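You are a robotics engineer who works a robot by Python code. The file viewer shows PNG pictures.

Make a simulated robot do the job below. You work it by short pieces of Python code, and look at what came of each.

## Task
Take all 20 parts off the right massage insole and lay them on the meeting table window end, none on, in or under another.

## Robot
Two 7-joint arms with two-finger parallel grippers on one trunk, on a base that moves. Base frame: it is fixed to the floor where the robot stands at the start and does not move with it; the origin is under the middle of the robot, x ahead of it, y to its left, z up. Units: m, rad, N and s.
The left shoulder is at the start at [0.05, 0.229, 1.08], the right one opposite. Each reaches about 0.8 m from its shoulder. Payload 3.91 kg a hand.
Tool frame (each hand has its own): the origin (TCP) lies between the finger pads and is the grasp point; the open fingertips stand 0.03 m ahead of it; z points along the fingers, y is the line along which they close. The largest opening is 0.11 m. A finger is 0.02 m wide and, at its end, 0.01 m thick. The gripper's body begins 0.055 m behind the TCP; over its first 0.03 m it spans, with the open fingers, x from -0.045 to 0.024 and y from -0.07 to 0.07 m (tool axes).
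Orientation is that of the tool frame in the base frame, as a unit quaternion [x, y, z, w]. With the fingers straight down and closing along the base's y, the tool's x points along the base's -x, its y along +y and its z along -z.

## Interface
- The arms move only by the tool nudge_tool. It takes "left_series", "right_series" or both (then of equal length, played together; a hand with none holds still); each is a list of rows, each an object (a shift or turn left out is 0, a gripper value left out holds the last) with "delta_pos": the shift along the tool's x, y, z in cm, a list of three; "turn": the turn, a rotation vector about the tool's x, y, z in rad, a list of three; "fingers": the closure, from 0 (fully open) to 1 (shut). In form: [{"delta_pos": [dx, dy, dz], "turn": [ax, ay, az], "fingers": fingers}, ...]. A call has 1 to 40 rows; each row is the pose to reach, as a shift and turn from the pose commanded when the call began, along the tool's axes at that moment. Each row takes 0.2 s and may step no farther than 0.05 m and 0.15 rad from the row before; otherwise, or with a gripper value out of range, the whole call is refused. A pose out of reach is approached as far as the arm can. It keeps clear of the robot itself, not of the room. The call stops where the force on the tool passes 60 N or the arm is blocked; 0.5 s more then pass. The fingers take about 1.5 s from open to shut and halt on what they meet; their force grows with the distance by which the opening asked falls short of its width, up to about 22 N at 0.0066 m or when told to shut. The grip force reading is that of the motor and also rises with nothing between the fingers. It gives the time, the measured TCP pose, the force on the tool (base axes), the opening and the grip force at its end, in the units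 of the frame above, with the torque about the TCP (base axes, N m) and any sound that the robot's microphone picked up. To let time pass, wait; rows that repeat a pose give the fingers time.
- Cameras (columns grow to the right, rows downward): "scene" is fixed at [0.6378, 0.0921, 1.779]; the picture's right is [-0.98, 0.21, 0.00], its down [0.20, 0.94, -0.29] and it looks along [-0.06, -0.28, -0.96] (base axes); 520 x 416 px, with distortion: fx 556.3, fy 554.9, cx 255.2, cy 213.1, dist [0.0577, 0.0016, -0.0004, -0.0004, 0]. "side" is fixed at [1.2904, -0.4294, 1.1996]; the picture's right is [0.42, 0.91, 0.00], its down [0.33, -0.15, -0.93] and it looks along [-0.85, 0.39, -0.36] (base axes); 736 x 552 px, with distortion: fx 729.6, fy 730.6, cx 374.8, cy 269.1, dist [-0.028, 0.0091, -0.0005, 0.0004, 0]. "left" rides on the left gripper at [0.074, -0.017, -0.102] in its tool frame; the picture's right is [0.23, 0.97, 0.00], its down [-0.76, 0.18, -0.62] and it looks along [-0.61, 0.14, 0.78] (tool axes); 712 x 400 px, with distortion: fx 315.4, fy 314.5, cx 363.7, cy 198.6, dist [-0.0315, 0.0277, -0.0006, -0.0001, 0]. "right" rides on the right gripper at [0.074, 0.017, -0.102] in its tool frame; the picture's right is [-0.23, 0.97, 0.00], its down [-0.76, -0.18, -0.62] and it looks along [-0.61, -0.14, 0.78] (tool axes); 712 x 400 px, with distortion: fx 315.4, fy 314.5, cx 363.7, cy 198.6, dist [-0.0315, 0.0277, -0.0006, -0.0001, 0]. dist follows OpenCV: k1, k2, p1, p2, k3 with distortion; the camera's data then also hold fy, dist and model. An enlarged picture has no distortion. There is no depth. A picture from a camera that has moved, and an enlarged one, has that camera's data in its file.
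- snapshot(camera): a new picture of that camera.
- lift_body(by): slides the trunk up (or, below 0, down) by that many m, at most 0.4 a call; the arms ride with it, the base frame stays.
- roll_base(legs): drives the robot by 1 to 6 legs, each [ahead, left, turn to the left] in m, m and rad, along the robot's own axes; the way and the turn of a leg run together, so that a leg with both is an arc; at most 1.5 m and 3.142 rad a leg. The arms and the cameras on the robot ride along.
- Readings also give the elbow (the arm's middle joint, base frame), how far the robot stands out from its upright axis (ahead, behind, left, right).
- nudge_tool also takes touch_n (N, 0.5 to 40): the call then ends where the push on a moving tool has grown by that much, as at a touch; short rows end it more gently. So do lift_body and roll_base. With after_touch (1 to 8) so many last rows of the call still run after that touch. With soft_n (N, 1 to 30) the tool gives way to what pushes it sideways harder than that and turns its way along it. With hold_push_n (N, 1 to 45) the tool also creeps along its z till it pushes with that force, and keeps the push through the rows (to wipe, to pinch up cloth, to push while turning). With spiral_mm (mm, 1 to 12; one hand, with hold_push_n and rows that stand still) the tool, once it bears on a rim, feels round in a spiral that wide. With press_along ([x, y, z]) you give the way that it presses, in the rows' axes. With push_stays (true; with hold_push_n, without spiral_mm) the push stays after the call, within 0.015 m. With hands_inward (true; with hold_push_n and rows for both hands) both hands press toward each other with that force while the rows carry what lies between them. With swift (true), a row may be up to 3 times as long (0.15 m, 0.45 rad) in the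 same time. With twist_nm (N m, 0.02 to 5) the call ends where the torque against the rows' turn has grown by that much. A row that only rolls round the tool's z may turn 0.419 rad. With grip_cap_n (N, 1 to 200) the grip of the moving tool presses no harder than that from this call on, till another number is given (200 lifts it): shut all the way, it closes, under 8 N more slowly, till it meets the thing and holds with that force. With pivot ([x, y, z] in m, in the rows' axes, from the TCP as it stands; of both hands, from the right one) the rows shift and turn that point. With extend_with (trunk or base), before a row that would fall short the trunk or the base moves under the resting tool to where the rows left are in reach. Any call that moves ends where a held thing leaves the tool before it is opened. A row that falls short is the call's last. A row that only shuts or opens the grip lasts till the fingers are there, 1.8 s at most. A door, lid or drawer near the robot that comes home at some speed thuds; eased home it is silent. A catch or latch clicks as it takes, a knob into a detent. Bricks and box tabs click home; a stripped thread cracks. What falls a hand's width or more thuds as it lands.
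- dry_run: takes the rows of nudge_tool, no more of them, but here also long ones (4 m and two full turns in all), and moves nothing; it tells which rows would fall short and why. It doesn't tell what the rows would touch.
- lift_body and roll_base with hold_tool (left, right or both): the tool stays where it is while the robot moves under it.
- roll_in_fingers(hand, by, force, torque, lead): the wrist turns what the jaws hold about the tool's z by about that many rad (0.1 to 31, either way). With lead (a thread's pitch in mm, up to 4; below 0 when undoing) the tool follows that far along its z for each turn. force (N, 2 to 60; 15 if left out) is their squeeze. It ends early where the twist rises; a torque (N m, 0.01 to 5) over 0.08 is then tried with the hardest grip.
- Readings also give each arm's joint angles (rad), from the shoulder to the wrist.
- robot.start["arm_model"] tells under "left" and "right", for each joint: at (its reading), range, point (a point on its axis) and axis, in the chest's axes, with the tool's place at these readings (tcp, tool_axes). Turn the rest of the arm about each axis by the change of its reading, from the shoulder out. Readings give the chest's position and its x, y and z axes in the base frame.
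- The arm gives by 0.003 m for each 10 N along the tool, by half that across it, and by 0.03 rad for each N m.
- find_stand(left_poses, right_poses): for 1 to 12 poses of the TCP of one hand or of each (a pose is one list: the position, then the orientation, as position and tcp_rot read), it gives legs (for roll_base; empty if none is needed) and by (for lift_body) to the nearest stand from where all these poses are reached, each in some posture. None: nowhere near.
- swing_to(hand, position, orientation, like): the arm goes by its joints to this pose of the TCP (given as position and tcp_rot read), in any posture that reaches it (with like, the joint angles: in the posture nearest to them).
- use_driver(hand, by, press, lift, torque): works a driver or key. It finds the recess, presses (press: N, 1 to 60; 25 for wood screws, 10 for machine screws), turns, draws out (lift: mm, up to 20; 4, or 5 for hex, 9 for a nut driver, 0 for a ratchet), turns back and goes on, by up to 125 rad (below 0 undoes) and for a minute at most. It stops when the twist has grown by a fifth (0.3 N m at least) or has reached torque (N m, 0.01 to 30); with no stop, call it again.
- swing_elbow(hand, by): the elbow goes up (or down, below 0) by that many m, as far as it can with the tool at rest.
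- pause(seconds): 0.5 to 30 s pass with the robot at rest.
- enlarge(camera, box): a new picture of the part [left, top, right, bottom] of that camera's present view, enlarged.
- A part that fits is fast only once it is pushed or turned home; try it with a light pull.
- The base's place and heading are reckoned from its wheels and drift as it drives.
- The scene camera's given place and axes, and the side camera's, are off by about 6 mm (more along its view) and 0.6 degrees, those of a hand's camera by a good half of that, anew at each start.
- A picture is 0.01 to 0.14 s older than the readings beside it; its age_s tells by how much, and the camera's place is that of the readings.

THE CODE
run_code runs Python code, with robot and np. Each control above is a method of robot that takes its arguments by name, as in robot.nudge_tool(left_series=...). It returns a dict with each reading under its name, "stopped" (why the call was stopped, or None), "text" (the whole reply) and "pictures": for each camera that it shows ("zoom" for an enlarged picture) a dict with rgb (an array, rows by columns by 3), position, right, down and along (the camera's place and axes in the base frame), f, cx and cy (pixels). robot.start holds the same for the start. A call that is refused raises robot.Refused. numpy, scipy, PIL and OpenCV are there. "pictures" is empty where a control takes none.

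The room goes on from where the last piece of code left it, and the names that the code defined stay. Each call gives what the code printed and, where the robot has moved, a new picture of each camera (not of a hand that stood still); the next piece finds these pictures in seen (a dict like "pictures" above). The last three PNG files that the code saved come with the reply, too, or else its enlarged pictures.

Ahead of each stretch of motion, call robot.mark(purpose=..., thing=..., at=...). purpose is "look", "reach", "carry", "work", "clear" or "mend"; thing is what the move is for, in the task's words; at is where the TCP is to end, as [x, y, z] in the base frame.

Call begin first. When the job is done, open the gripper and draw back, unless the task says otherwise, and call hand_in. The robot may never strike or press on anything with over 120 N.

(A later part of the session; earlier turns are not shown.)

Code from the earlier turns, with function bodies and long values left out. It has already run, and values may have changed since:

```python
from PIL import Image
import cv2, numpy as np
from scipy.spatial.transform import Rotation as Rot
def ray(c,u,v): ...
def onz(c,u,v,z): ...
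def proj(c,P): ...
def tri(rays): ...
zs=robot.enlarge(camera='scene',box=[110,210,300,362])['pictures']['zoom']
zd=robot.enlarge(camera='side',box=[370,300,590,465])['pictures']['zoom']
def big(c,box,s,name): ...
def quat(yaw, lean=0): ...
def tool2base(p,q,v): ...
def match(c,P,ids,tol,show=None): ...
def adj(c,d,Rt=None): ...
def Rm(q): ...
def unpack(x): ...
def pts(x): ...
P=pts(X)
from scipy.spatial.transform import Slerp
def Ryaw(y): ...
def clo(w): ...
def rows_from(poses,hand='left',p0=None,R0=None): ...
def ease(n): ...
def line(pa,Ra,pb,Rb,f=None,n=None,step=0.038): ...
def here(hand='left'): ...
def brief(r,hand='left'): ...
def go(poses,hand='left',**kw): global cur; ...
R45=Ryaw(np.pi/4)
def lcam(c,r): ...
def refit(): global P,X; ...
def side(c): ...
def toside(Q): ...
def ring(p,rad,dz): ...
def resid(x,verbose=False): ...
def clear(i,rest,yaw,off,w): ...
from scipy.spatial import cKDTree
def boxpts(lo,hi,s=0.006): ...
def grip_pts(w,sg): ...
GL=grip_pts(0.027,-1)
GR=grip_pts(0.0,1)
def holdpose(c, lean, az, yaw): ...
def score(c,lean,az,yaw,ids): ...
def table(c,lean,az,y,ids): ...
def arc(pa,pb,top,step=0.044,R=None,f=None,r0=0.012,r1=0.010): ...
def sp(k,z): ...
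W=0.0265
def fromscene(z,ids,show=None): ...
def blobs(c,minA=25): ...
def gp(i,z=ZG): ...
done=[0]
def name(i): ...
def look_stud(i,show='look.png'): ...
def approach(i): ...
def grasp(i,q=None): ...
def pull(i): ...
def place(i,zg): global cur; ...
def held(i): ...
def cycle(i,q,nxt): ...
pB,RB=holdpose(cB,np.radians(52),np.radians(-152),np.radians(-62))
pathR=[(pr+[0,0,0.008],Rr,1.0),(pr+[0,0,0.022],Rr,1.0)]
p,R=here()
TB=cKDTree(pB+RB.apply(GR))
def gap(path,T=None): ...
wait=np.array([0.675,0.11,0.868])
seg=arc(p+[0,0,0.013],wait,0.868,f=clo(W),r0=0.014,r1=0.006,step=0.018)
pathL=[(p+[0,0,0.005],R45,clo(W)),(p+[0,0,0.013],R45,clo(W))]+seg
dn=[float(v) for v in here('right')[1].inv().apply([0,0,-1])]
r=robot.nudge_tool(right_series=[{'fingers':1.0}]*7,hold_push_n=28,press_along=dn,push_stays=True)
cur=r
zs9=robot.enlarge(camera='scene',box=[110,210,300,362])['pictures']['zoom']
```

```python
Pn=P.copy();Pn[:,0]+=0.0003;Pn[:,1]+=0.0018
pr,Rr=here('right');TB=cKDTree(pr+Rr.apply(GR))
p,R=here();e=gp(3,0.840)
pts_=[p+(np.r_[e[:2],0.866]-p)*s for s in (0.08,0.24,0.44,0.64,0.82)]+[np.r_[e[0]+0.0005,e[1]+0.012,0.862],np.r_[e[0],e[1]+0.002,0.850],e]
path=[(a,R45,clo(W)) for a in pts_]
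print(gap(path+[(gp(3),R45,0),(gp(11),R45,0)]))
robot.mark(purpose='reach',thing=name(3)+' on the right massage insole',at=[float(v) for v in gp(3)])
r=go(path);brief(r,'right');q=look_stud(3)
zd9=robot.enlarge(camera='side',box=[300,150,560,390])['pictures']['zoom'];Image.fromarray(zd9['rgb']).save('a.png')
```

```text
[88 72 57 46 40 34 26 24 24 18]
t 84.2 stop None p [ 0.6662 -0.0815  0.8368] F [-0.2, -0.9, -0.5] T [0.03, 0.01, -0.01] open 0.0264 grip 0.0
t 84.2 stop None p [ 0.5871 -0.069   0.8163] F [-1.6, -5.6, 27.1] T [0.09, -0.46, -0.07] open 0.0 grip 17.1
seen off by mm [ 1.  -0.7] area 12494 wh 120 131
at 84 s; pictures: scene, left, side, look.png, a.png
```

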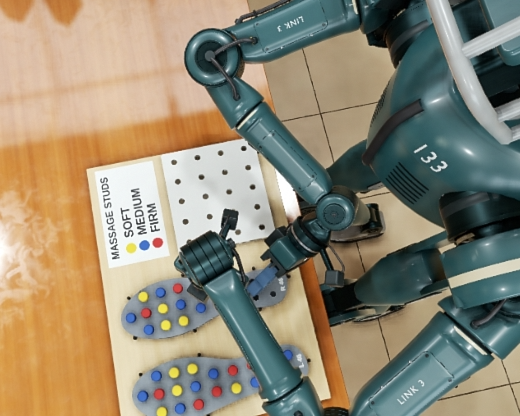

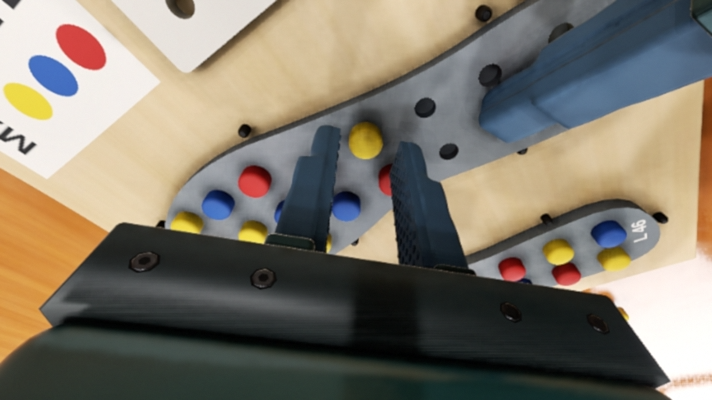

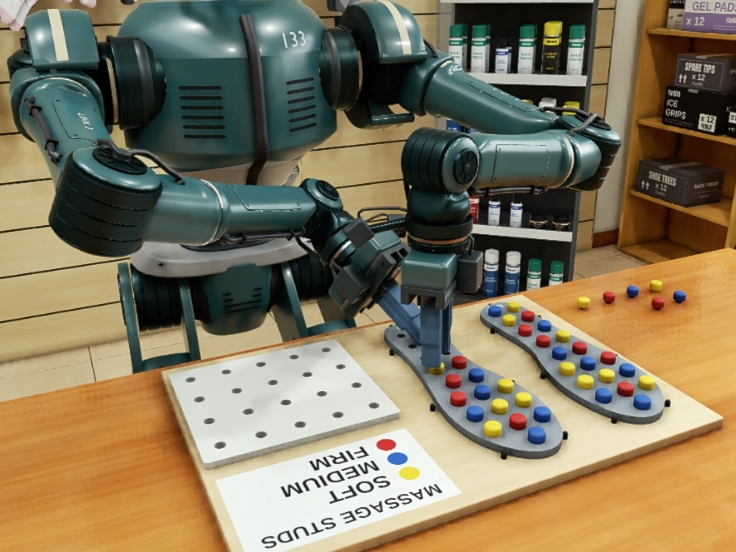

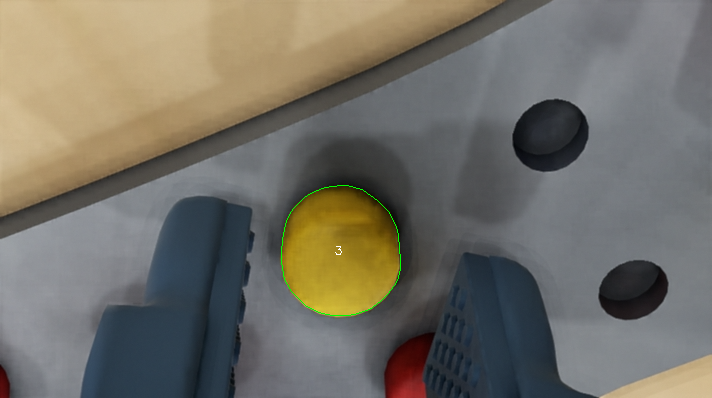

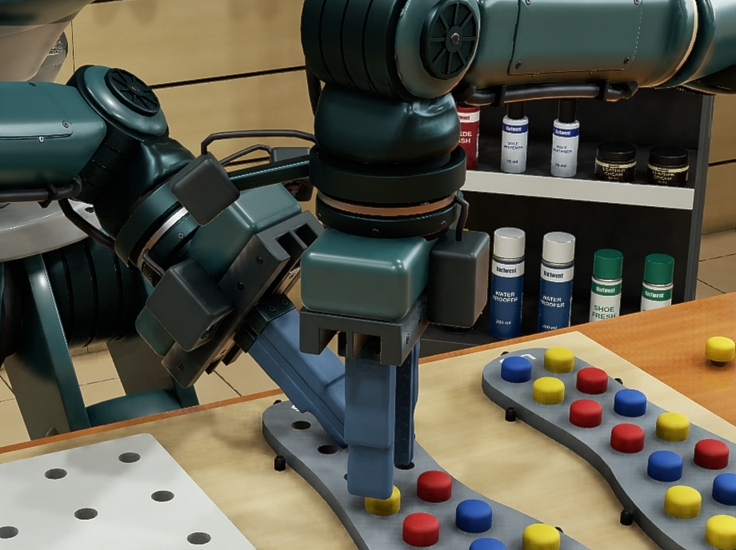

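```python
q=cycle(3,q,11)
q=cycle(11,q,4)
```

```text
t 85.6 stop None p [ 0.6657 -0.0812  0.8229] F [-2.3, 1.0, 0.3] T [0.09, 0.11, 0.02] open 0.0154 grip 22.1
t 86.9 stop None p [ 0.6672 -0.0825  0.8415] F [-0.3, -0.5, -0.7] T [-0.01, 0.02, 0.02] open 0.0153 grip 22.1
True True right [0.5871, -0.069, 0.8163] [-1.7, -5.7, 27.3]
t 89.7 stop None p [0.6131 0.2485 0.8129] F [0.6, -0.8, -0.3] T [0.0, 0.0, -0.02] open 0.0153 grip 22.0
t 91.4 stop stopped in row 6 (left hand): the force on the tool changed by as much as was asked; the commanded pose now lies on the row's line, as far along as the tool got p [0.6135 0.2493 0.8072] F [-0.4, 0.0, 0.2] T [-0.01, 0.0, 0.03] open 0.0153 grip 22.1
t 91.9 stop None p [0.6133 0.2485 0.8077] F [0.0, 1.0, 0.3] T [-0.04, 0.01, -0.03] open 0.0265 grip 0.1
t 94.7 stop None p [ 0.6661 -0.0522  0.8406] F [-0.3, 0.2, -0.4] T [0.04, 0.0, -0.01] open 0.0265 grip 0.0
seen off by mm [ 0.9 -1.2] area 11955 wh 116 128
t 96.1 stop None p [ 0.6652 -0.0545  0.8213] F [-1.0, 2.0, 1.6] T [0.05, 0.01, -0.05] open 0.0156 grip 22.4
t 97.3 stop None p [ 0.666  -0.0546  0.8399] F [0.3, 0.2, -0.2] T [0.02, -0.04, 0.01] open 0.0155 grip 22.4
True True right [0.5871, -0.0688, 0.8163] [-2.0, -5.1, 27.3]
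t 100.0 stop None p [0.6125 0.2044 0.8099] F [0.2, 0.9, -0.1] T [0.02, 0.01, 0.02] open 0.0155 grip 22.1
t 101.6 stop stopped in row 6 (left hand): the force on the tool changed by as much as was asked; the commanded pose now lies on the row's line, as far along as the tool got p [0.6134 0.2036 0.8065] F [0.1, 1.5, 0.6] T [0.0, -0.02, 0.0] open 0.0155 grip 22.2
t 102.2 stop None p [0.6125 0.2038 0.8064] F [-0.2, 0.4, -0.2] T [-0.02, 0.01, -0.02] open 0.0264 grip 0.1
t 104.9 stop None p [ 0.7005 -0.0784  0.8399] F [0.4, 0.4, 0.2] T [0.04, 0.02, -0.01] open 0.0264 grip 0.1
seen off by mm [ 1.3 -0.8] area 12073 wh 117 129
at 105 s; pictures: scene, left, side, strip.png, look.png
```

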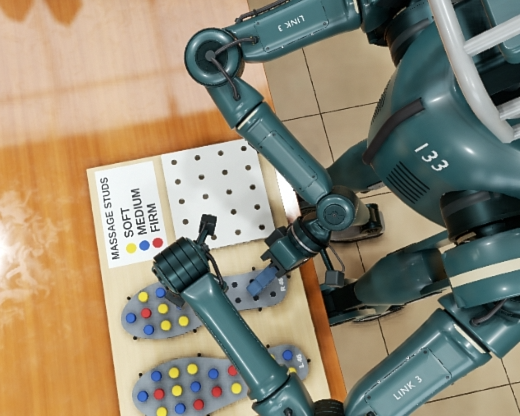

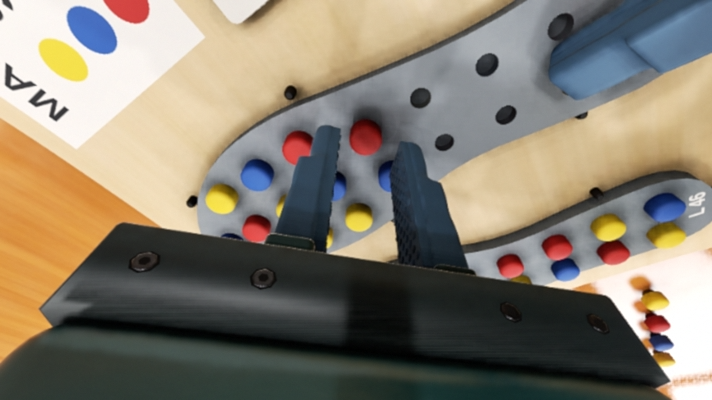

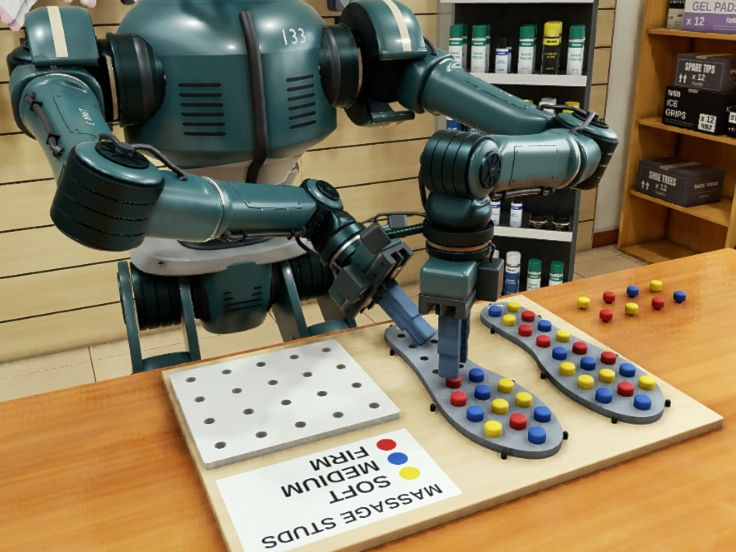

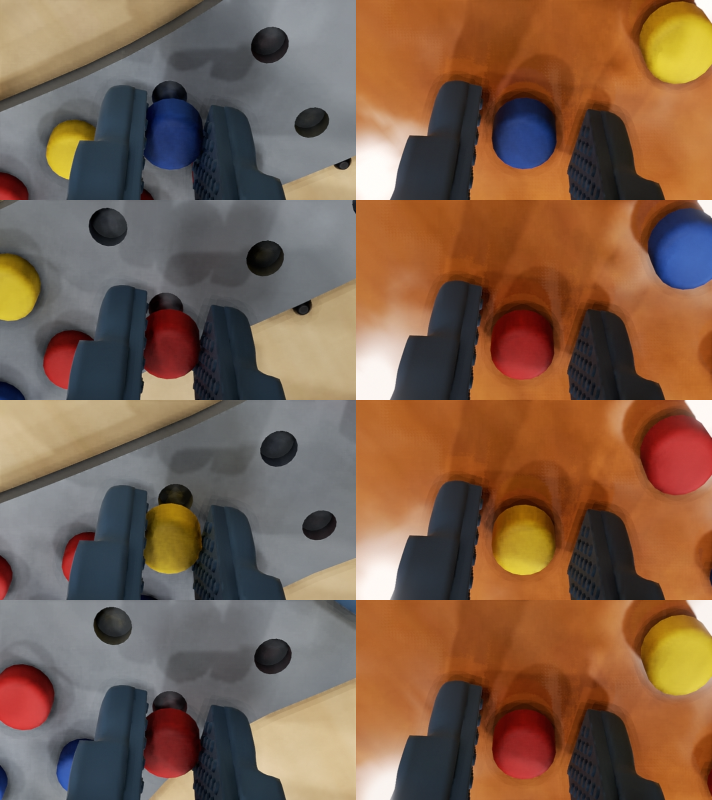

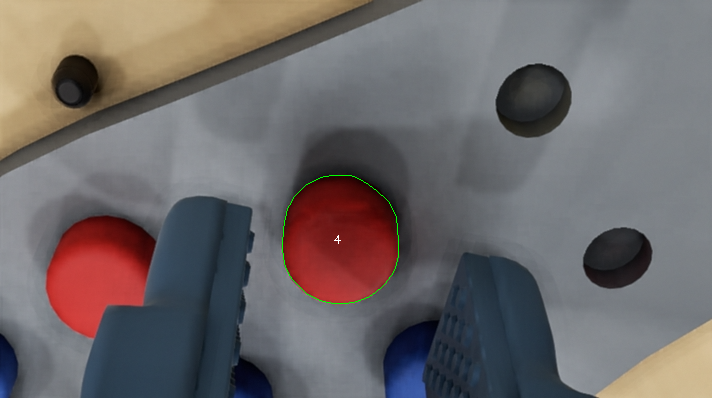

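```python
Pn[:,0]+=0.001;Pn[:,1]-=0.0008
q=cycle(4,q,12)
q=cycle(12,q,5)
q=cycle(5,q,13)
q=cycle(13,q,17)
```

```text
t 106.3 stop None p [ 0.6987 -0.0806  0.8214] F [-3.2, 2.2, 0.6] T [0.1, 0.05, 0.01] open 0.0154 grip 21.2
t 107.6 stop None p [ 0.6988 -0.0819  0.8405] F [0.1, 0.2, -1.0] T [-0.03, 0.01, -0.02] open 0.0153 grip 21.7
True True right [0.5871, -0.0687, 0.8162] [-1.9, -5.4, 28.5]
t 111.0 stop None p [0.6574 0.3386 0.8122] F [0.4, -0.4, 0.5] T [-0.01, 0.0, -0.01] open 0.0153 grip 22.4
t 112.6 stop stopped in row 5 (left hand): the force on the tool changed by as much as was asked; the commanded pose now lies on the row's line, as far along as the tool got p [0.6591 0.3404 0.807 ] F [-0.3, -0.1, 1.2] T [0.02, 0.04, 0.01] open 0.0153 grip 22.1
t 113.2 stop None p [0.6593 0.3399 0.8069] F [0.0, 0.5, -0.4] T [0.0, 0.02, 0.02] open 0.0266 grip 0.0
t 116.4 stop None p [ 0.7006 -0.0528  0.8376] F [0.7, -0.3, 0.9] T [0.0, -0.02, -0.01] open 0.0266 grip 0.0
seen off by mm [-0.8  0.6] area 11884 wh 117 128
t 117.9 stop None p [ 0.6993 -0.049   0.8236] F [1.1, -1.6, -0.2] T [-0.03, -0.06, -0.05] open 0.0152 grip 22.1
t 119.1 stop None p [ 0.6981 -0.0499  0.8412] F [0.1, -0.1, 0.5] T [-0.01, 0.01, 0.0] open 0.0151 grip 22.1
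False True right [0.5872, -0.0686, 0.8162] [-1.2, -4.3, 30.2]
t 122.0 stop None p [0.6567 0.2929 0.8136] F [0.2, 0.0, -0.5] T [0.02, 0.0, 0.01] open 0.0151 grip 22.2
t 123.5 stop stopped in row 5 (left hand): the force on the tool changed by as much as was asked; the commanded pose now lies on the row's line, as far along as the tool got p [0.6573 0.2935 0.8073] F [-0.4, 0.6, 0.4] T [-0.01, -0.06, 0.01] open 0.0151 grip 22.2
t 124.1 stop None p [0.6586 0.2939 0.8069] F [0.0, 0.0, -0.4] T [0.01, 0.01, -0.03] open 0.0265 grip 0.0
t 127.4 stop None p [ 0.7324 -0.0935  0.8419] F [0.6, -0.7, 0.0] T [-0.04, 0.01, -0.04] open 0.0265 grip 0.1
seen off by mm [-0.  1.] area 11761 wh 115 128
t 128.7 stop None p [ 0.7327 -0.0935  0.8224] F [0.0, 0.8, -0.1] T [0.02, 0.03, 0.01] open 0.0155 grip 21.5
t 129.9 stop None p [ 0.7311 -0.0922  0.8399] F [-0.9, -0.2, 0.3] T [0.0, -0.01, -0.05] open 0.0154 grip 22.0
True True right [0.5862, -0.0696, 0.8148] [-1.4, -4.7, 29.5]
t 132.7 stop None p [0.6608 0.2486 0.815 ] F [-0.5, 0.2, 1.4] T [0.0, 0.04, 0.0] open 0.0154 grip 21.4
t 134.3 stop stopped in row 5 (left hand): the force on the tool changed by as much as was asked; the commanded pose now lies on the row's line, as far along as the tool got p [0.661  0.2464 0.8075] F [0.8, -0.2, 0.4] T [-0.03, -0.03, 0.02] open 0.0154 grip 22.0
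t 134.8 stop None p [0.6616 0.2465 0.8074] F [-0.7, 0.4, -0.5] T [0.01, -0.02, 0.02] open 0.0263 grip 0.1
t 137.6 stop None p [ 0.7288 -0.0638  0.8413] F [0.9, -0.1, -0.1] T [-0.03, -0.01, 0.02] open 0.0263 grip 0.0
seen off by mm [0.6 0.6] area 11458 wh 114 127
t 139.2 stop None p [ 0.7338 -0.0625  0.8207] F [-1.8, 0.6, -0.1] T [0.06, 0.07, 0.03] open 0.0152 grip 21.9
t 140.3 stop None p [ 0.7344 -0.0639  0.8398] F [0.0, 0.9, 0.1] T [-0.01, -0.02, -0.01] open 0.0152 grip 22.2
False True right [0.5863, -0.0695, 0.8148] [-2.4, -3.9, 28.6]
t 142.9 stop None p [0.6573 0.2022 0.811 ] F [0.4, 0.6, -0.5] T [0.0, 0.04, 0.01] open 0.0152 grip 22.2
t 144.5 stop stopped in row 5 (left hand): the force on the tool changed by as much as was asked; the commanded pose now lies on the row's line, as far along as the tool got p [0.6584 0.2035 0.8057] F [0.4, 0.4, -0.2] T [-0.02, 0.0, -0.02] open 0.0152 grip 22.2
t 145.1 stop None p [0.6576 0.2029 0.8057] F [-0.8, 0.3, -0.7] T [0.01, 0.01, 0.0] open 0.0264 grip 0.2
t 147.7 stop None p [ 0.7342 -0.0334  0.8414] F [0.4, -0.2, 0.2] T [0.0, 0.02, 0.04] open 0.0264 grip 0.0
seen off by mm [0.3 0.1] area 12237 wh 118 130
at 148 s; pictures: scene, left, side, strip.png, look.png
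```

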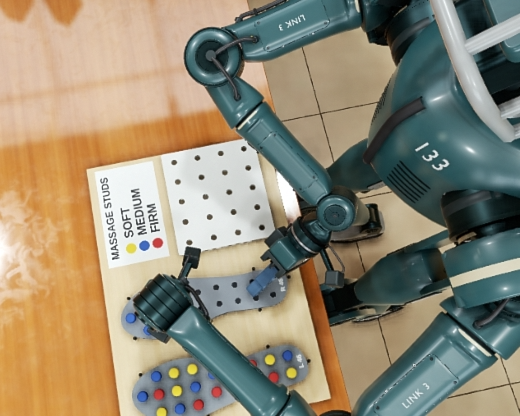

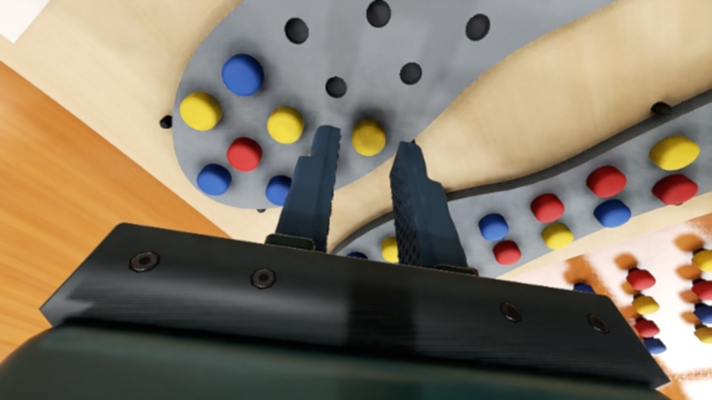

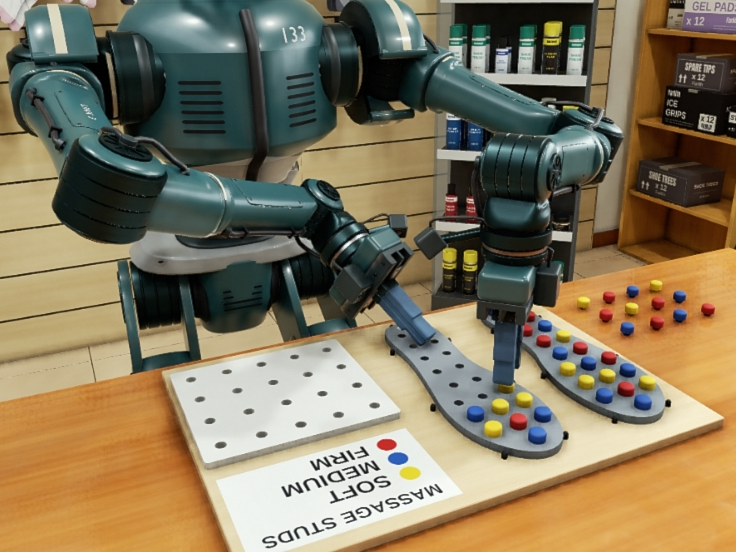

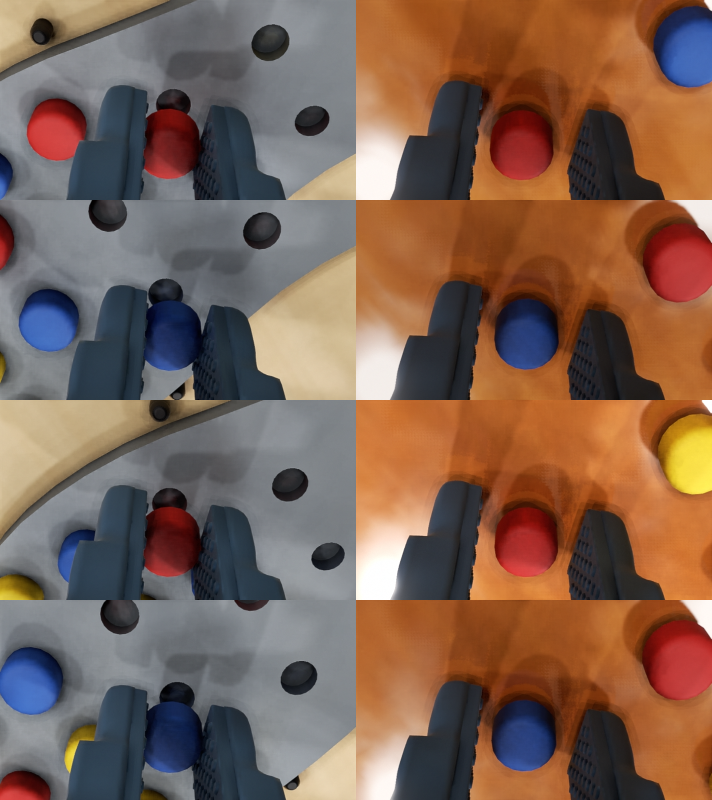

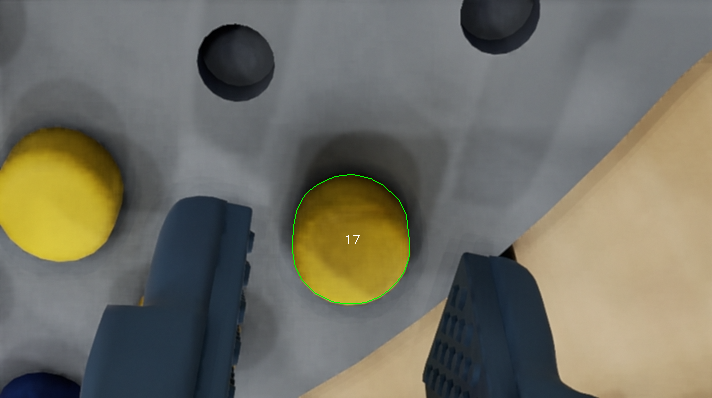

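```python
def shift(ref,box):
    now=robot.enlarge(camera='scene',box=box)['pictures']['zoom']
    return now
zs10=robot.enlarge(camera='scene',box=[110,210,300,362])['pictures']['zoom']
zd10=robot.enlarge(camera='side',box=[370,300,590,465])['pictures']['zoom']
def tm(a,b,box,m=14):
    l,t,r_,bt=box;T=a['rgb'][t:bt,l:r_];S=b['rgb'][max(t-m,0):bt+m,max(l-m,0):r_+m]
    res=cv2.matchTemplate(S,T,cv2.TM_CCOEFF_NORMED);_,mx,_,loc=cv2.minMaxLoc(res)
    return loc[0]-(l-max(l-m,0)),loc[1]-(t-max(t-m,0)),round(mx,2)
print('scene px (0.65 mm each): card',tm(zs,zs10,(20,60,150,130)),'pin',tm(zs,zs10,(58,338,80,360)),'side px (0.3 mm each)',tm(zd,zd10,(15,450,130,535)))
print(cur['text'])
```

```text
scene px (0.65 mm each): card (0, 1, 0.97) pin (-1, 2, 0.89) side px (0.3 mm each) (4, 0, 1.0)
time: 147.7
left_position: [0.7342, -0.0334, 0.8414]
left_tcp_rot: [-0.381, 0.925, 0.0, 0.0]
left_ft_force: [0.4, -0.2, 0.2]
left_wrist_torque: [0.0, 0.02, 0.04]
left_opening: 0.0264
left_gripper_force: 0.0
left_joint angles: [1.189, 0.588, -1.213, 1.62, -1.881, 1.719, -1.407]
left_elbow: [0.55, 0.1973, 0.996]
right_position: [0.5863, -0.0694, 0.8148]
right_tcp_rot: [0.462, 0.762, 0.388, 0.234]
right_ft_force: [-1.0, -3.0, 28.6]
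right_still pressing with: 28
right_wrist_torque: [0.09, -0.45, -0.03]
right_opening: 0.0
right_gripper_force: 17.2
right_joint angles: [1.384, -0.037, -2.009, 2.035, -2.878, 1.489, 0.302]
right_elbow: [0.5965, -0.3855, 1.0208]
left joints allow a turn about the tool's z of: [1.571, -4.538]
trunk travel left (down, up): [-0.305, 0.198]
robot x, y, heading: [0.2447, -0.1858, -0.004]
stands out: [0.545, 0.295, 0.455, 0.295]
chest position: [0.2431, -0.1876, 1.0844]
chest axes: [[1.0, -0.002, 0.0018], [0.002, 1.0, 0.0009], [-0.0018, -0.0009, 1.0]]
at 148 s; pictures: 213_zoom.png, 214_zoom.png
```

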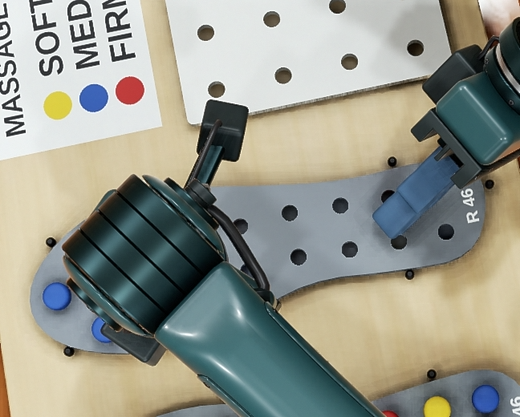

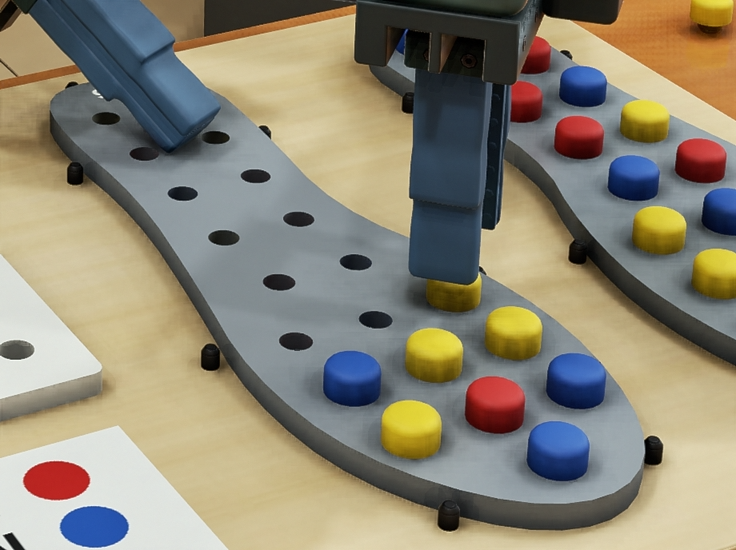

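```python
Pn[:,1]+=0.0005
q=cycle(17,q,6)
q=cycle(6,q,14)
q=cycle(14,q,18)
q=cycle(18,q,7)
```

```text
t 149.3 stop None p [ 0.7303 -0.0368  0.821 ] F [-1.7, 2.5, 0.0] T [0.07, 0.06, 0.01] open 0.0156 grip 22.2
t 150.5 stop None p [ 0.733  -0.0373  0.8391] F [0.2, 0.4, 0.5] T [-0.03, 0.0, -0.01] open 0.0156 grip 21.9
False True right [0.5864, -0.0694, 0.8148] [-0.7, -4.1, 28.9]
t 153.5 stop None p [0.7023 0.3369 0.8089] F [-0.1, -0.2, 0.7] T [0.01, 0.01, -0.03] open 0.0156 grip 22.1
t 155.3 stop stopped in row 7 (left hand): the force on the tool changed by as much as was asked; the commanded pose now lies on the row's line, as far along as the tool got p [0.7026 0.3388 0.8056] F [0.2, -0.1, 0.5] T [0.02, -0.02, -0.02] open 0.0156 grip 22.5
t 155.9 stop None p [0.7033 0.3373 0.805 ] F [-0.6, 0.0, -0.2] T [-0.01, -0.01, 0.02] open 0.0264 grip 0.1
t 159.4 stop None p [ 0.7622 -0.0919  0.8404] F [-0.6, 0.3, 0.6] T [0.0, -0.02, 0.03] open 0.0264 grip 0.0
seen off by mm [-0.4  0.3] area 11696 wh 114 127
t 160.9 stop None p [ 0.7645 -0.0923  0.823 ] F [-2.7, 1.2, -0.4] T [0.0, 0.02, -0.03] open 0.0153 grip 22.0
t 162.3 stop None p [ 0.7642 -0.0914  0.8404] F [0.2, 0.1, -0.2] T [-0.01, 0.03, 0.0] open 0.0152 grip 22.3
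True True right [0.5865, -0.0693, 0.8148] [-1.6, -3.3, 28.2]
t 165.2 stop None p [0.7014 0.2923 0.8145] F [-0.2, 1.2, 0.0] T [-0.04, -0.02, -0.03] open 0.0152 grip 21.6
t 166.8 stop stopped in row 5 (left hand): the force on the tool changed by as much as was asked; the commanded pose now lies on the row's line, as far along as the tool got p [0.7013 0.2927 0.8065] F [0.9, -0.2, 0.5] T [-0.03, -0.03, -0.04] open 0.0152 grip 22.5
t 167.3 stop None p [0.7018 0.2928 0.8061] F [0.3, -0.3, -0.3] T [0.0, 0.0, -0.01] open 0.0264 grip 0.0
t 170.3 stop None p [ 0.7646 -0.0623  0.8401] F [0.1, 0.5, -0.5] T [0.01, -0.02, 0.01] open 0.0264 grip 0.0
seen off by mm [ 0.2 -0.3] area 12166 wh 118 129
t 171.8 stop None p [ 0.7627 -0.0632  0.8232] F [-2.2, 1.5, 0.8] T [0.07, 0.08, 0.0] open 0.0151 grip 21.5
t 173.1 stop None p [ 0.7637 -0.0655  0.8401] F [-0.7, 0.0, -1.3] T [-0.01, 0.0, 0.01] open 0.0151 grip 22.1
False True right [0.5866, -0.0693, 0.8148] [-0.6, -3.1, 28.1]
t 175.8 stop None p [0.7056 0.2501 0.8141] F [0.8, 0.1, -1.0] T [0.0, 0.02, -0.02] open 0.0151 grip 22.1
t 177.4 stop stopped in row 5 (left hand): the force on the tool changed by as much as was asked; the commanded pose now lies on the row's line, as far along as the tool got p [0.7042 0.2486 0.8079] F [-0.9, 0.2, 1.1] T [0.02, 0.02, -0.02] open 0.0151 grip 22.0
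t 178.6 stop None p [0.7038 0.249  0.8077] F [-0.3, -0.6, -0.3] T [0.0, 0.04, -0.01] open 0.0261 grip 0.1
t 181.1 stop None p [ 0.7641 -0.0331  0.8382] F [-0.2, -0.9, -0.1] T [-0.01, -0.01, -0.02] open 0.0261 grip 0.0
seen off by mm [-0.5 -0.4] area 12332 wh 118 130
t 182.5 stop None p [ 0.7635 -0.0364  0.8232] F [-2.5, 1.9, 1.0] T [0.06, 0.1, 0.01] open 0.0155 grip 22.2
t 183.7 stop None p [ 0.764  -0.0365  0.8425] F [0.3, -0.3, 0.7] T [0.07, -0.01, -0.02] open 0.0154 grip 21.3
True True right [0.5866, -0.0692, 0.8148] [-1.5, -2.6, 28.6]
t 186.2 stop None p [0.7015 0.2031 0.8128] F [0.4, -0.7, 0.1] T [-0.03, -0.01, -0.03] open 0.0154 grip 22.4
t 187.8 stop stopped in row 6 (left hand): the force on the tool changed by as much as was asked; the commanded pose now lies on the row's line, as far along as the tool got p [0.7027 0.2038 0.8072] F [-0.5, -0.2, 0.3] T [0.0, 0.02, 0.01] open 0.0154 grip 22.5
t 188.3 stop None p [0.7018 0.2046 0.8071] F [-0.1, 0.1, -0.1] T [0.02, 0.0, 0.03] open 0.0265 grip 0.0
t 191.1 stop None p [ 0.7965 -0.0922  0.8403] F [0.5, -0.3, -0.4] T [0.01, 0.02, 0.0] open 0.0265 grip 0.1
seen off by mm [-0.1 -0.3] area 12264 wh 117 129
at 191 s; pictures: scene, left, side, strip.png, look.png
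```

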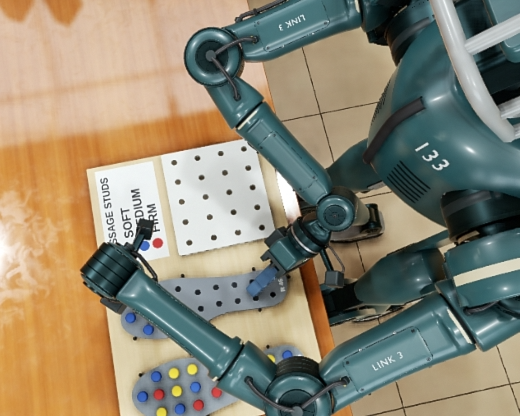

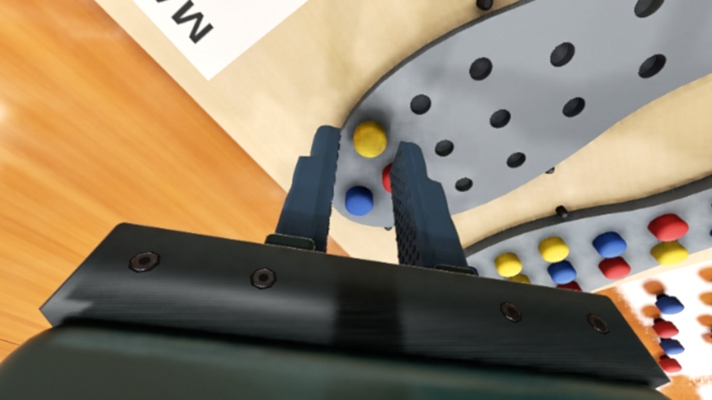

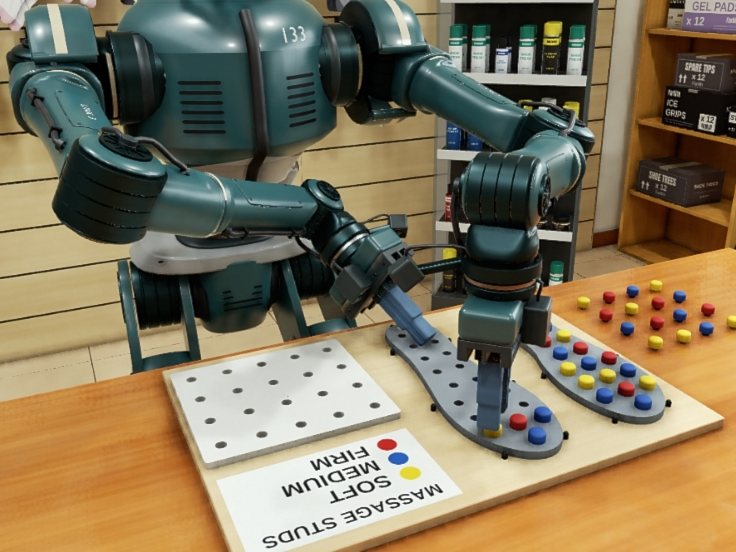

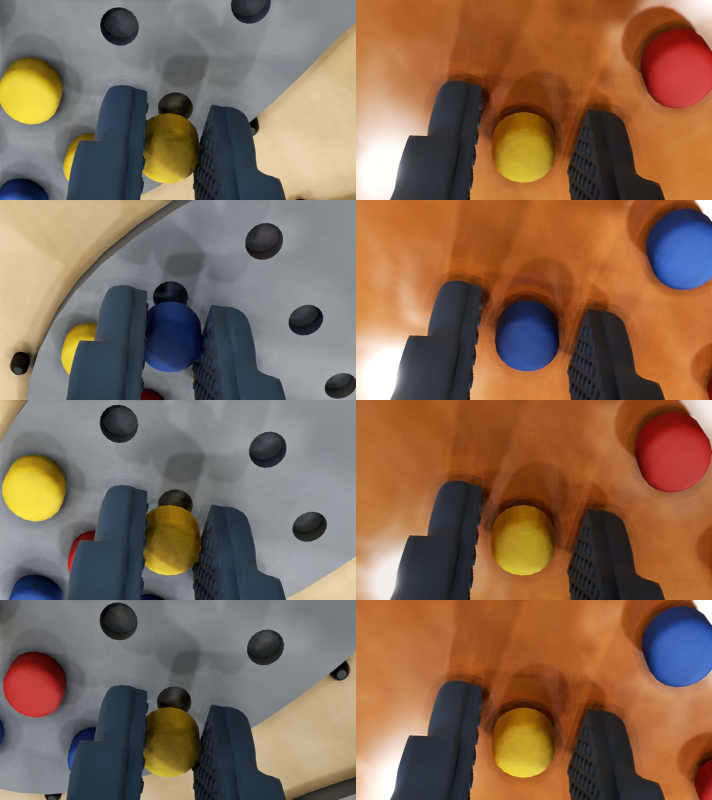

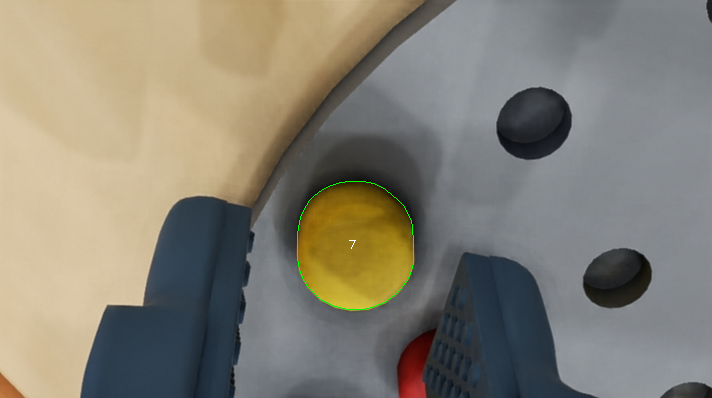

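```python
t=robot.dry_run(left_series=rows_from([(gp(7),R45,None),(gp(16),R45,None),(gp(16,0.87),R45,None),(sp(16,0.87),R45,None),(sp(16,0.80),R45,None)]))['text'];print(t)
assert 'every row is in reach' in t
q=cycle(7,q,15)
q=cycle(15,q,19)
q=cycle(19,q,16)
```

```text
every row is in reach
t 192.8 stop None p [ 0.792  -0.0922  0.8212] F [1.0, -1.0, 0.0] T [-0.01, 0.03, 0.0] open 0.0154 grip 21.9
t 194.7 stop None p [ 0.7923 -0.092   0.8397] F [-0.3, 0.0, 0.4] T [-0.02, 0.01, 0.01] open 0.0154 grip 21.7
False True right [0.5866, -0.0691, 0.8148] [-1.1, -3.1, 28.2]
t 197.9 stop None p [0.7467 0.3384 0.8104] F [0.2, -0.1, 0.8] T [-0.01, 0.0, 0.0] open 0.0154 grip 21.8
t 199.3 stop stopped in row 5 (left hand): the force on the tool changed by as much as was asked; the commanded pose now lies on the row's line, as far along as the tool got p [0.7468 0.3378 0.8072] F [-0.1, 0.4, 0.6] T [0.01, 0.02, -0.01] open 0.0154 grip 21.9
t 200.1 stop None p [0.7466 0.3397 0.8066] F [0.1, 0.2, -0.4] T [0.01, 0.02, 0.0] open 0.0263 grip 0.0
t 203.2 stop None p [ 0.795  -0.064   0.8384] F [0.2, 0.1, -0.5] T [-0.02, 0.01, -0.02] open 0.0263 grip 0.1
seen off by mm [ 0.9 -0.7] area 12145 wh 117 128
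t 204.7 stop None p [ 0.7947 -0.0613  0.8222] F [-0.2, -0.4, -0.1] T [0.04, -0.02, 0.01] open 0.0154 grip 22.0
t 205.9 stop None p [ 0.7927 -0.0618  0.8427] F [-0.5, -0.4, 0.3] T [0.0, 0.01, -0.03] open 0.0153 grip 21.7
True True right [0.5871, -0.0698, 0.8158] [-0.6, -3.0, 29.7]
t 209.0 stop None p [0.7468 0.2933 0.8112] F [0.3, -0.2, 0.3] T [0.02, 0.0, 0.0] open 0.0153 grip 22.0
t 210.4 stop stopped in row 5 (left hand): the force on the tool changed by as much as was asked; the commanded pose now lies on the row's line, as far along as the tool got p [0.7476 0.2931 0.8065] F [-0.8, 0.5, -0.3] T [-0.02, 0.01, 0.03] open 0.0153 grip 22.1
t 211.0 stop None p [0.7472 0.293  0.8062] F [0.1, 0.3, 0.5] T [0.02, 0.01, 0.01] open 0.0262 grip 0.1
t 213.9 stop None p [ 0.7941 -0.0335  0.8411] F [-0.3, -1.4, -0.3] T [0.04, -0.02, 0.03] open 0.0262 grip 0.0
seen off by mm [-0.3  0.7] area 11598 wh 115 126
t 215.2 stop None p [ 0.7926 -0.0333  0.8221] F [-0.2, 0.9, -0.2] T [0.01, 0.05, -0.04] open 0.0155 grip 22.0
t 216.4 stop None p [ 0.7932 -0.0333  0.8401] F [0.1, 0.2, -0.6] T [0.0, 0.01, 0.01] open 0.0154 grip 21.9
True True right [0.5872, -0.0698, 0.8158] [0.2, -2.8, 29.5]
t 218.9 stop None p [0.7476 0.2481 0.8119] F [1.0, 0.6, -0.4] T [0.01, -0.03, -0.01] open 0.0154 grip 22.6
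t 220.5 stop stopped in row 5 (left hand): the force on the tool changed by as much as was asked; the commanded pose now lies on the row's line, as far along as the tool got p [0.749  0.2483 0.807 ] F [-0.8, 0.4, -0.1] T [-0.01, 0.02, -0.06] open 0.0154 grip 21.6
t 221.0 stop None p [0.7486 0.2491 0.8069] F [-1.0, -0.5, -0.6] T [-0.01, -0.01, -0.02] open 0.0265 grip 0.1
t 223.9 stop None p [ 0.8188 -0.0611  0.8385] F [0.7, -0.1, 0.0] T [-0.01, -0.03, -0.02] open 0.0265 grip 0.0
seen off by mm [-0.7 -0.7] area 11786 wh 116 127
at 224 s; pictures: scene, left, side, strip.png, look.png
```

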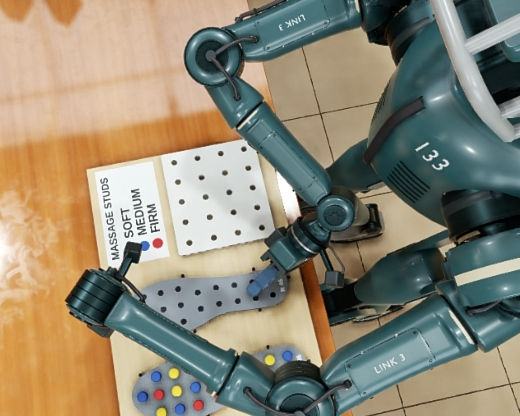

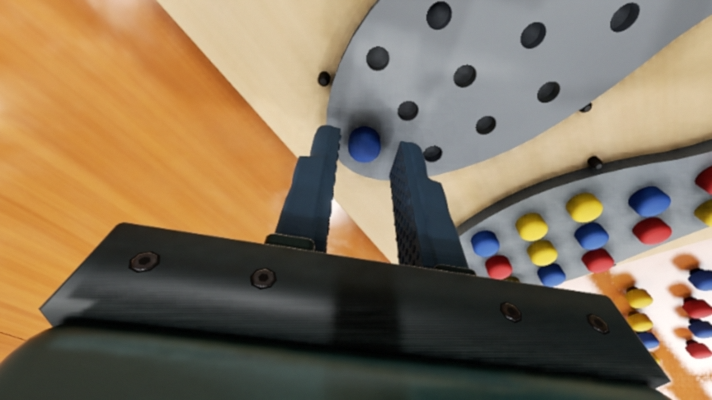

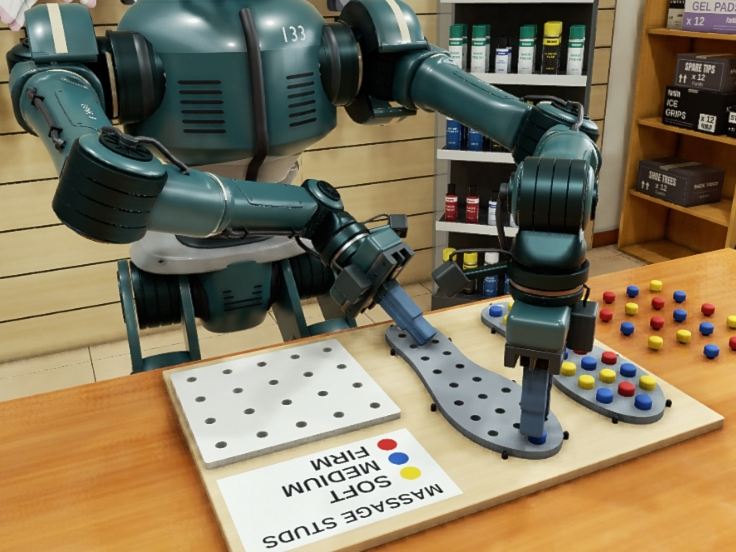

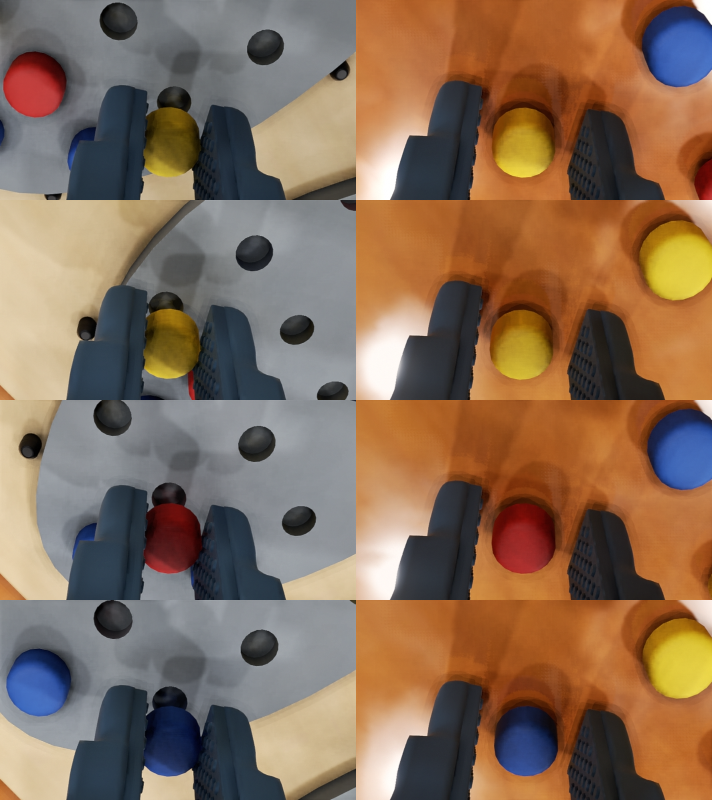

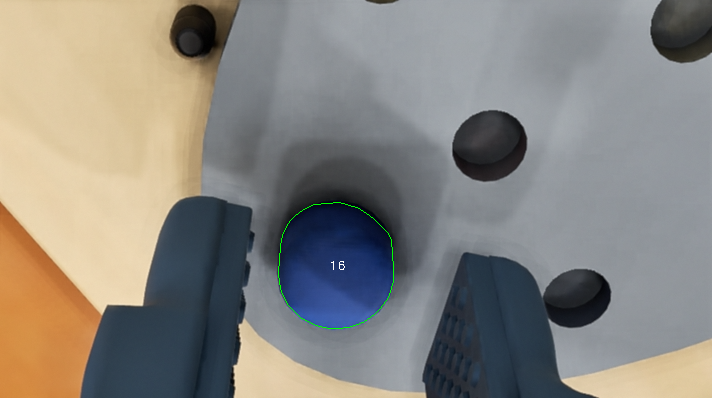

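```python
cycle(16,q,None)
p,R=here();pr,Rr=here('right')
endL=np.array([0.59,0.19,1.02]);endR=np.array([0.58,-0.26,1.0]);REnd=Ryaw(np.radians(-45))
pathL=[(p+[0,0,z],R45,clo(W)) for z in (0.006,0.016,0.032)]
pathR=[(pr+[0,0,z],Rr,1.0) for z in (0.012,0.028,0.048)]
n=11
a=p+[0,0,0.032];b=pr+[0,0,0.048];sl=Slerp([0,1],Rot.concatenate([Rr,REnd]))
for k,s in enumerate(ease(n)):
    up=np.sin(np.pi/2*(k+1)/n)
    pathL.append((np.r_[a[:2]+(endL-a)[:2]*s,a[2]+(endL[2]-a[2])*up],R45,0.0 if k>0 else clo(W)))
    pathR.append((np.r_[b[:2]+(endR-b)[:2]*s,b[2]+(endR[2]-b[2])*up],sl(min(s,1)),0.0 if k>1 else 1.0))
print(robot.dry_run(left_series=rows_from(pathL),right_series=rows_from(pathR,'right'))['text'])
```

```text
t 225.2 stop None p [ 0.8216 -0.0581  0.8232] F [0.1, -0.6, -0.6] T [-0.01, -0.03, -0.03] open 0.0157 grip 22.2
t 226.4 stop None p [ 0.822  -0.0588  0.8407] F [-0.3, -0.2, -0.1] T [0.0, -0.03, 0.0] open 0.0156 grip 22.1
True True right [0.5872, -0.0697, 0.8158] [-1.3, -1.4, 28.9]
t 229.0 stop None p [0.7455 0.2021 0.8151] F [0.9, -0.3, 0.4] T [-0.02, -0.03, -0.03] open 0.0156 grip 22.3
t 230.4 stop stopped in row 5 (left hand): the force on the tool changed by as much as was asked; the commanded pose now lies on the row's line, as far along as the tool got p [0.7485 0.2029 0.8094] F [-0.2, -0.1, 0.4] T [-0.01, 0.01, 0.04] open 0.0156 grip 22.3
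t 231.0 stop None p [0.7484 0.203  0.8081] F [0.1, -0.9, -0.4] T [-0.01, 0.0, -0.01] open 0.026 grip 0.2
every row is in reach
at 231 s; pictures: scene, left, side, strip.png
```

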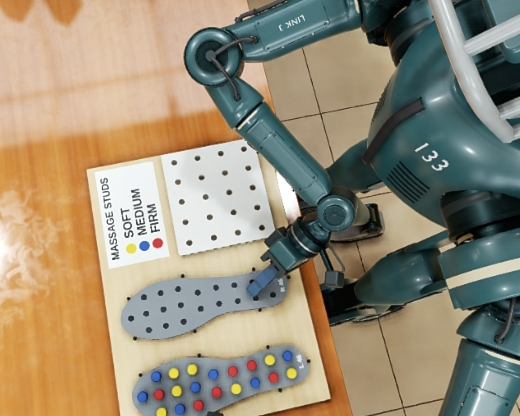

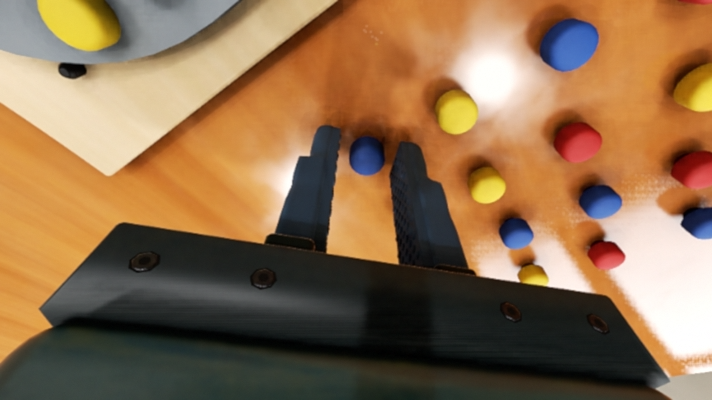

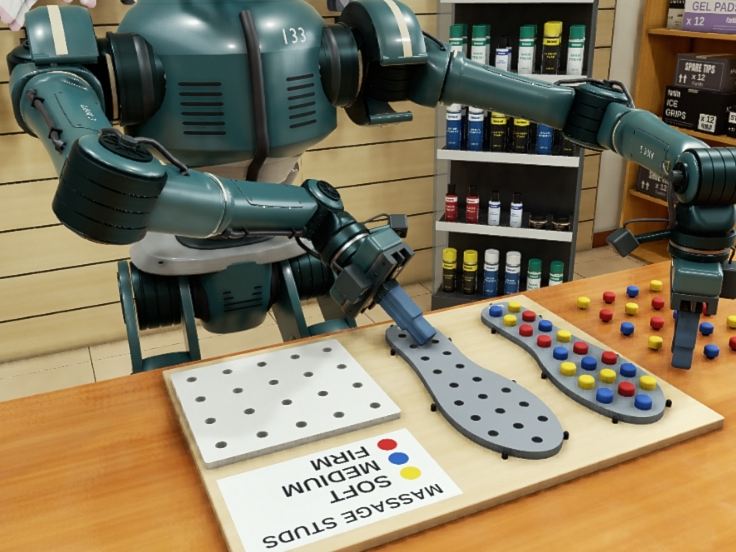

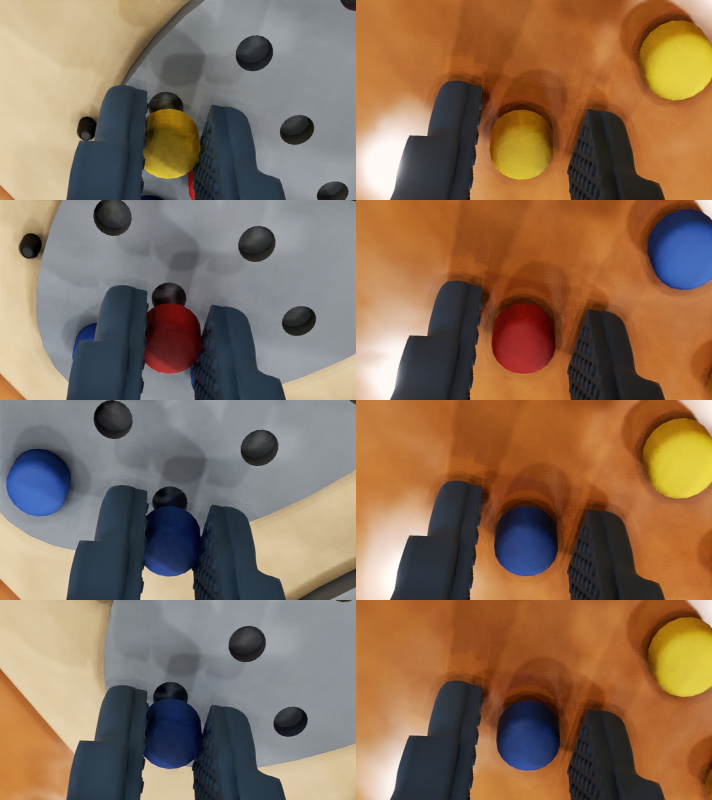

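```python
for k,z in enumerate((0.010,0.022,0.036)): pathL[k]=(p+[0,0,z],R45,clo(W))
for k,z in enumerate((0.006,0.022,0.046)): pathR[k]=(pr+[0,0,z],Rr,1.0)
robot.mark(purpose='clear',thing='the 20 parts and the right massage insole',at=[float(v) for v in endL])
r=robot.nudge_tool(left_series=rows_from(pathL),right_series=rows_from(pathR,'right'));cur=r
print(r['text'])
e1=robot.enlarge(camera='left',box=[200,0,620,236])['pictures']['zoom']
e2=robot.enlarge(camera='side',box=[536,250,736,400])['pictures']['zoom']
e3=robot.enlarge(camera='scene',box=[110,210,300,362])['pictures']['zoom']
```

```text
time: 235.0
left_position: [0.5897, 0.1896, 1.0206]
left_tcp_rot: [-0.384, 0.923, 0.002, -0.004]
left_ft_force: [0.8, -0.8, 0.9]
left_wrist_torque: [0.01, -0.02, -0.01]
left_opening: 0.1098
left_gripper_force: 0.1
left_joint angles: [1.372, 1.391, -0.904, 2.035, -1.375, 2.011, -1.676]
left_elbow: [0.3711, 0.3449, 1.0824]
right_position: [0.5856, -0.2557, 0.993]
right_tcp_rot: [0.382, 0.924, -0.016, -0.013]
right_ft_force: [-1.2, -0.9, 0.0]
right_wrist_torque: [-0.02, -0.01, -0.02]
right_opening: 0.1099
right_gripper_force: 0.0
right_joint angles: [1.758, 0.503, -1.431, 2.035, -1.283, 1.721, -0.796]
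right_elbow: [0.5696, -0.5488, 1.1375]
left joints allow a turn about the tool's z of: [1.222, -4.538]
right joints allow a turn about the tool's z of: [4.538, -2.269]
trunk travel left (down, up): [-0.304, 0.199]
robot x, y, heading: [0.2448, -0.1858, -0.004]
stands out: [0.402, 0.295, 0.597, 0.42]
chest position: [0.2451, -0.1879, 1.0825]
chest axes: [[1.0, -0.002, 0.0], [0.002, 1.0, 0.0], [0.0, 0.0, 1.0]]
at 235 s; pictures: scene, right, left, side, 291_zoom.png, 292_zoom.png, 293_zoom.png
```

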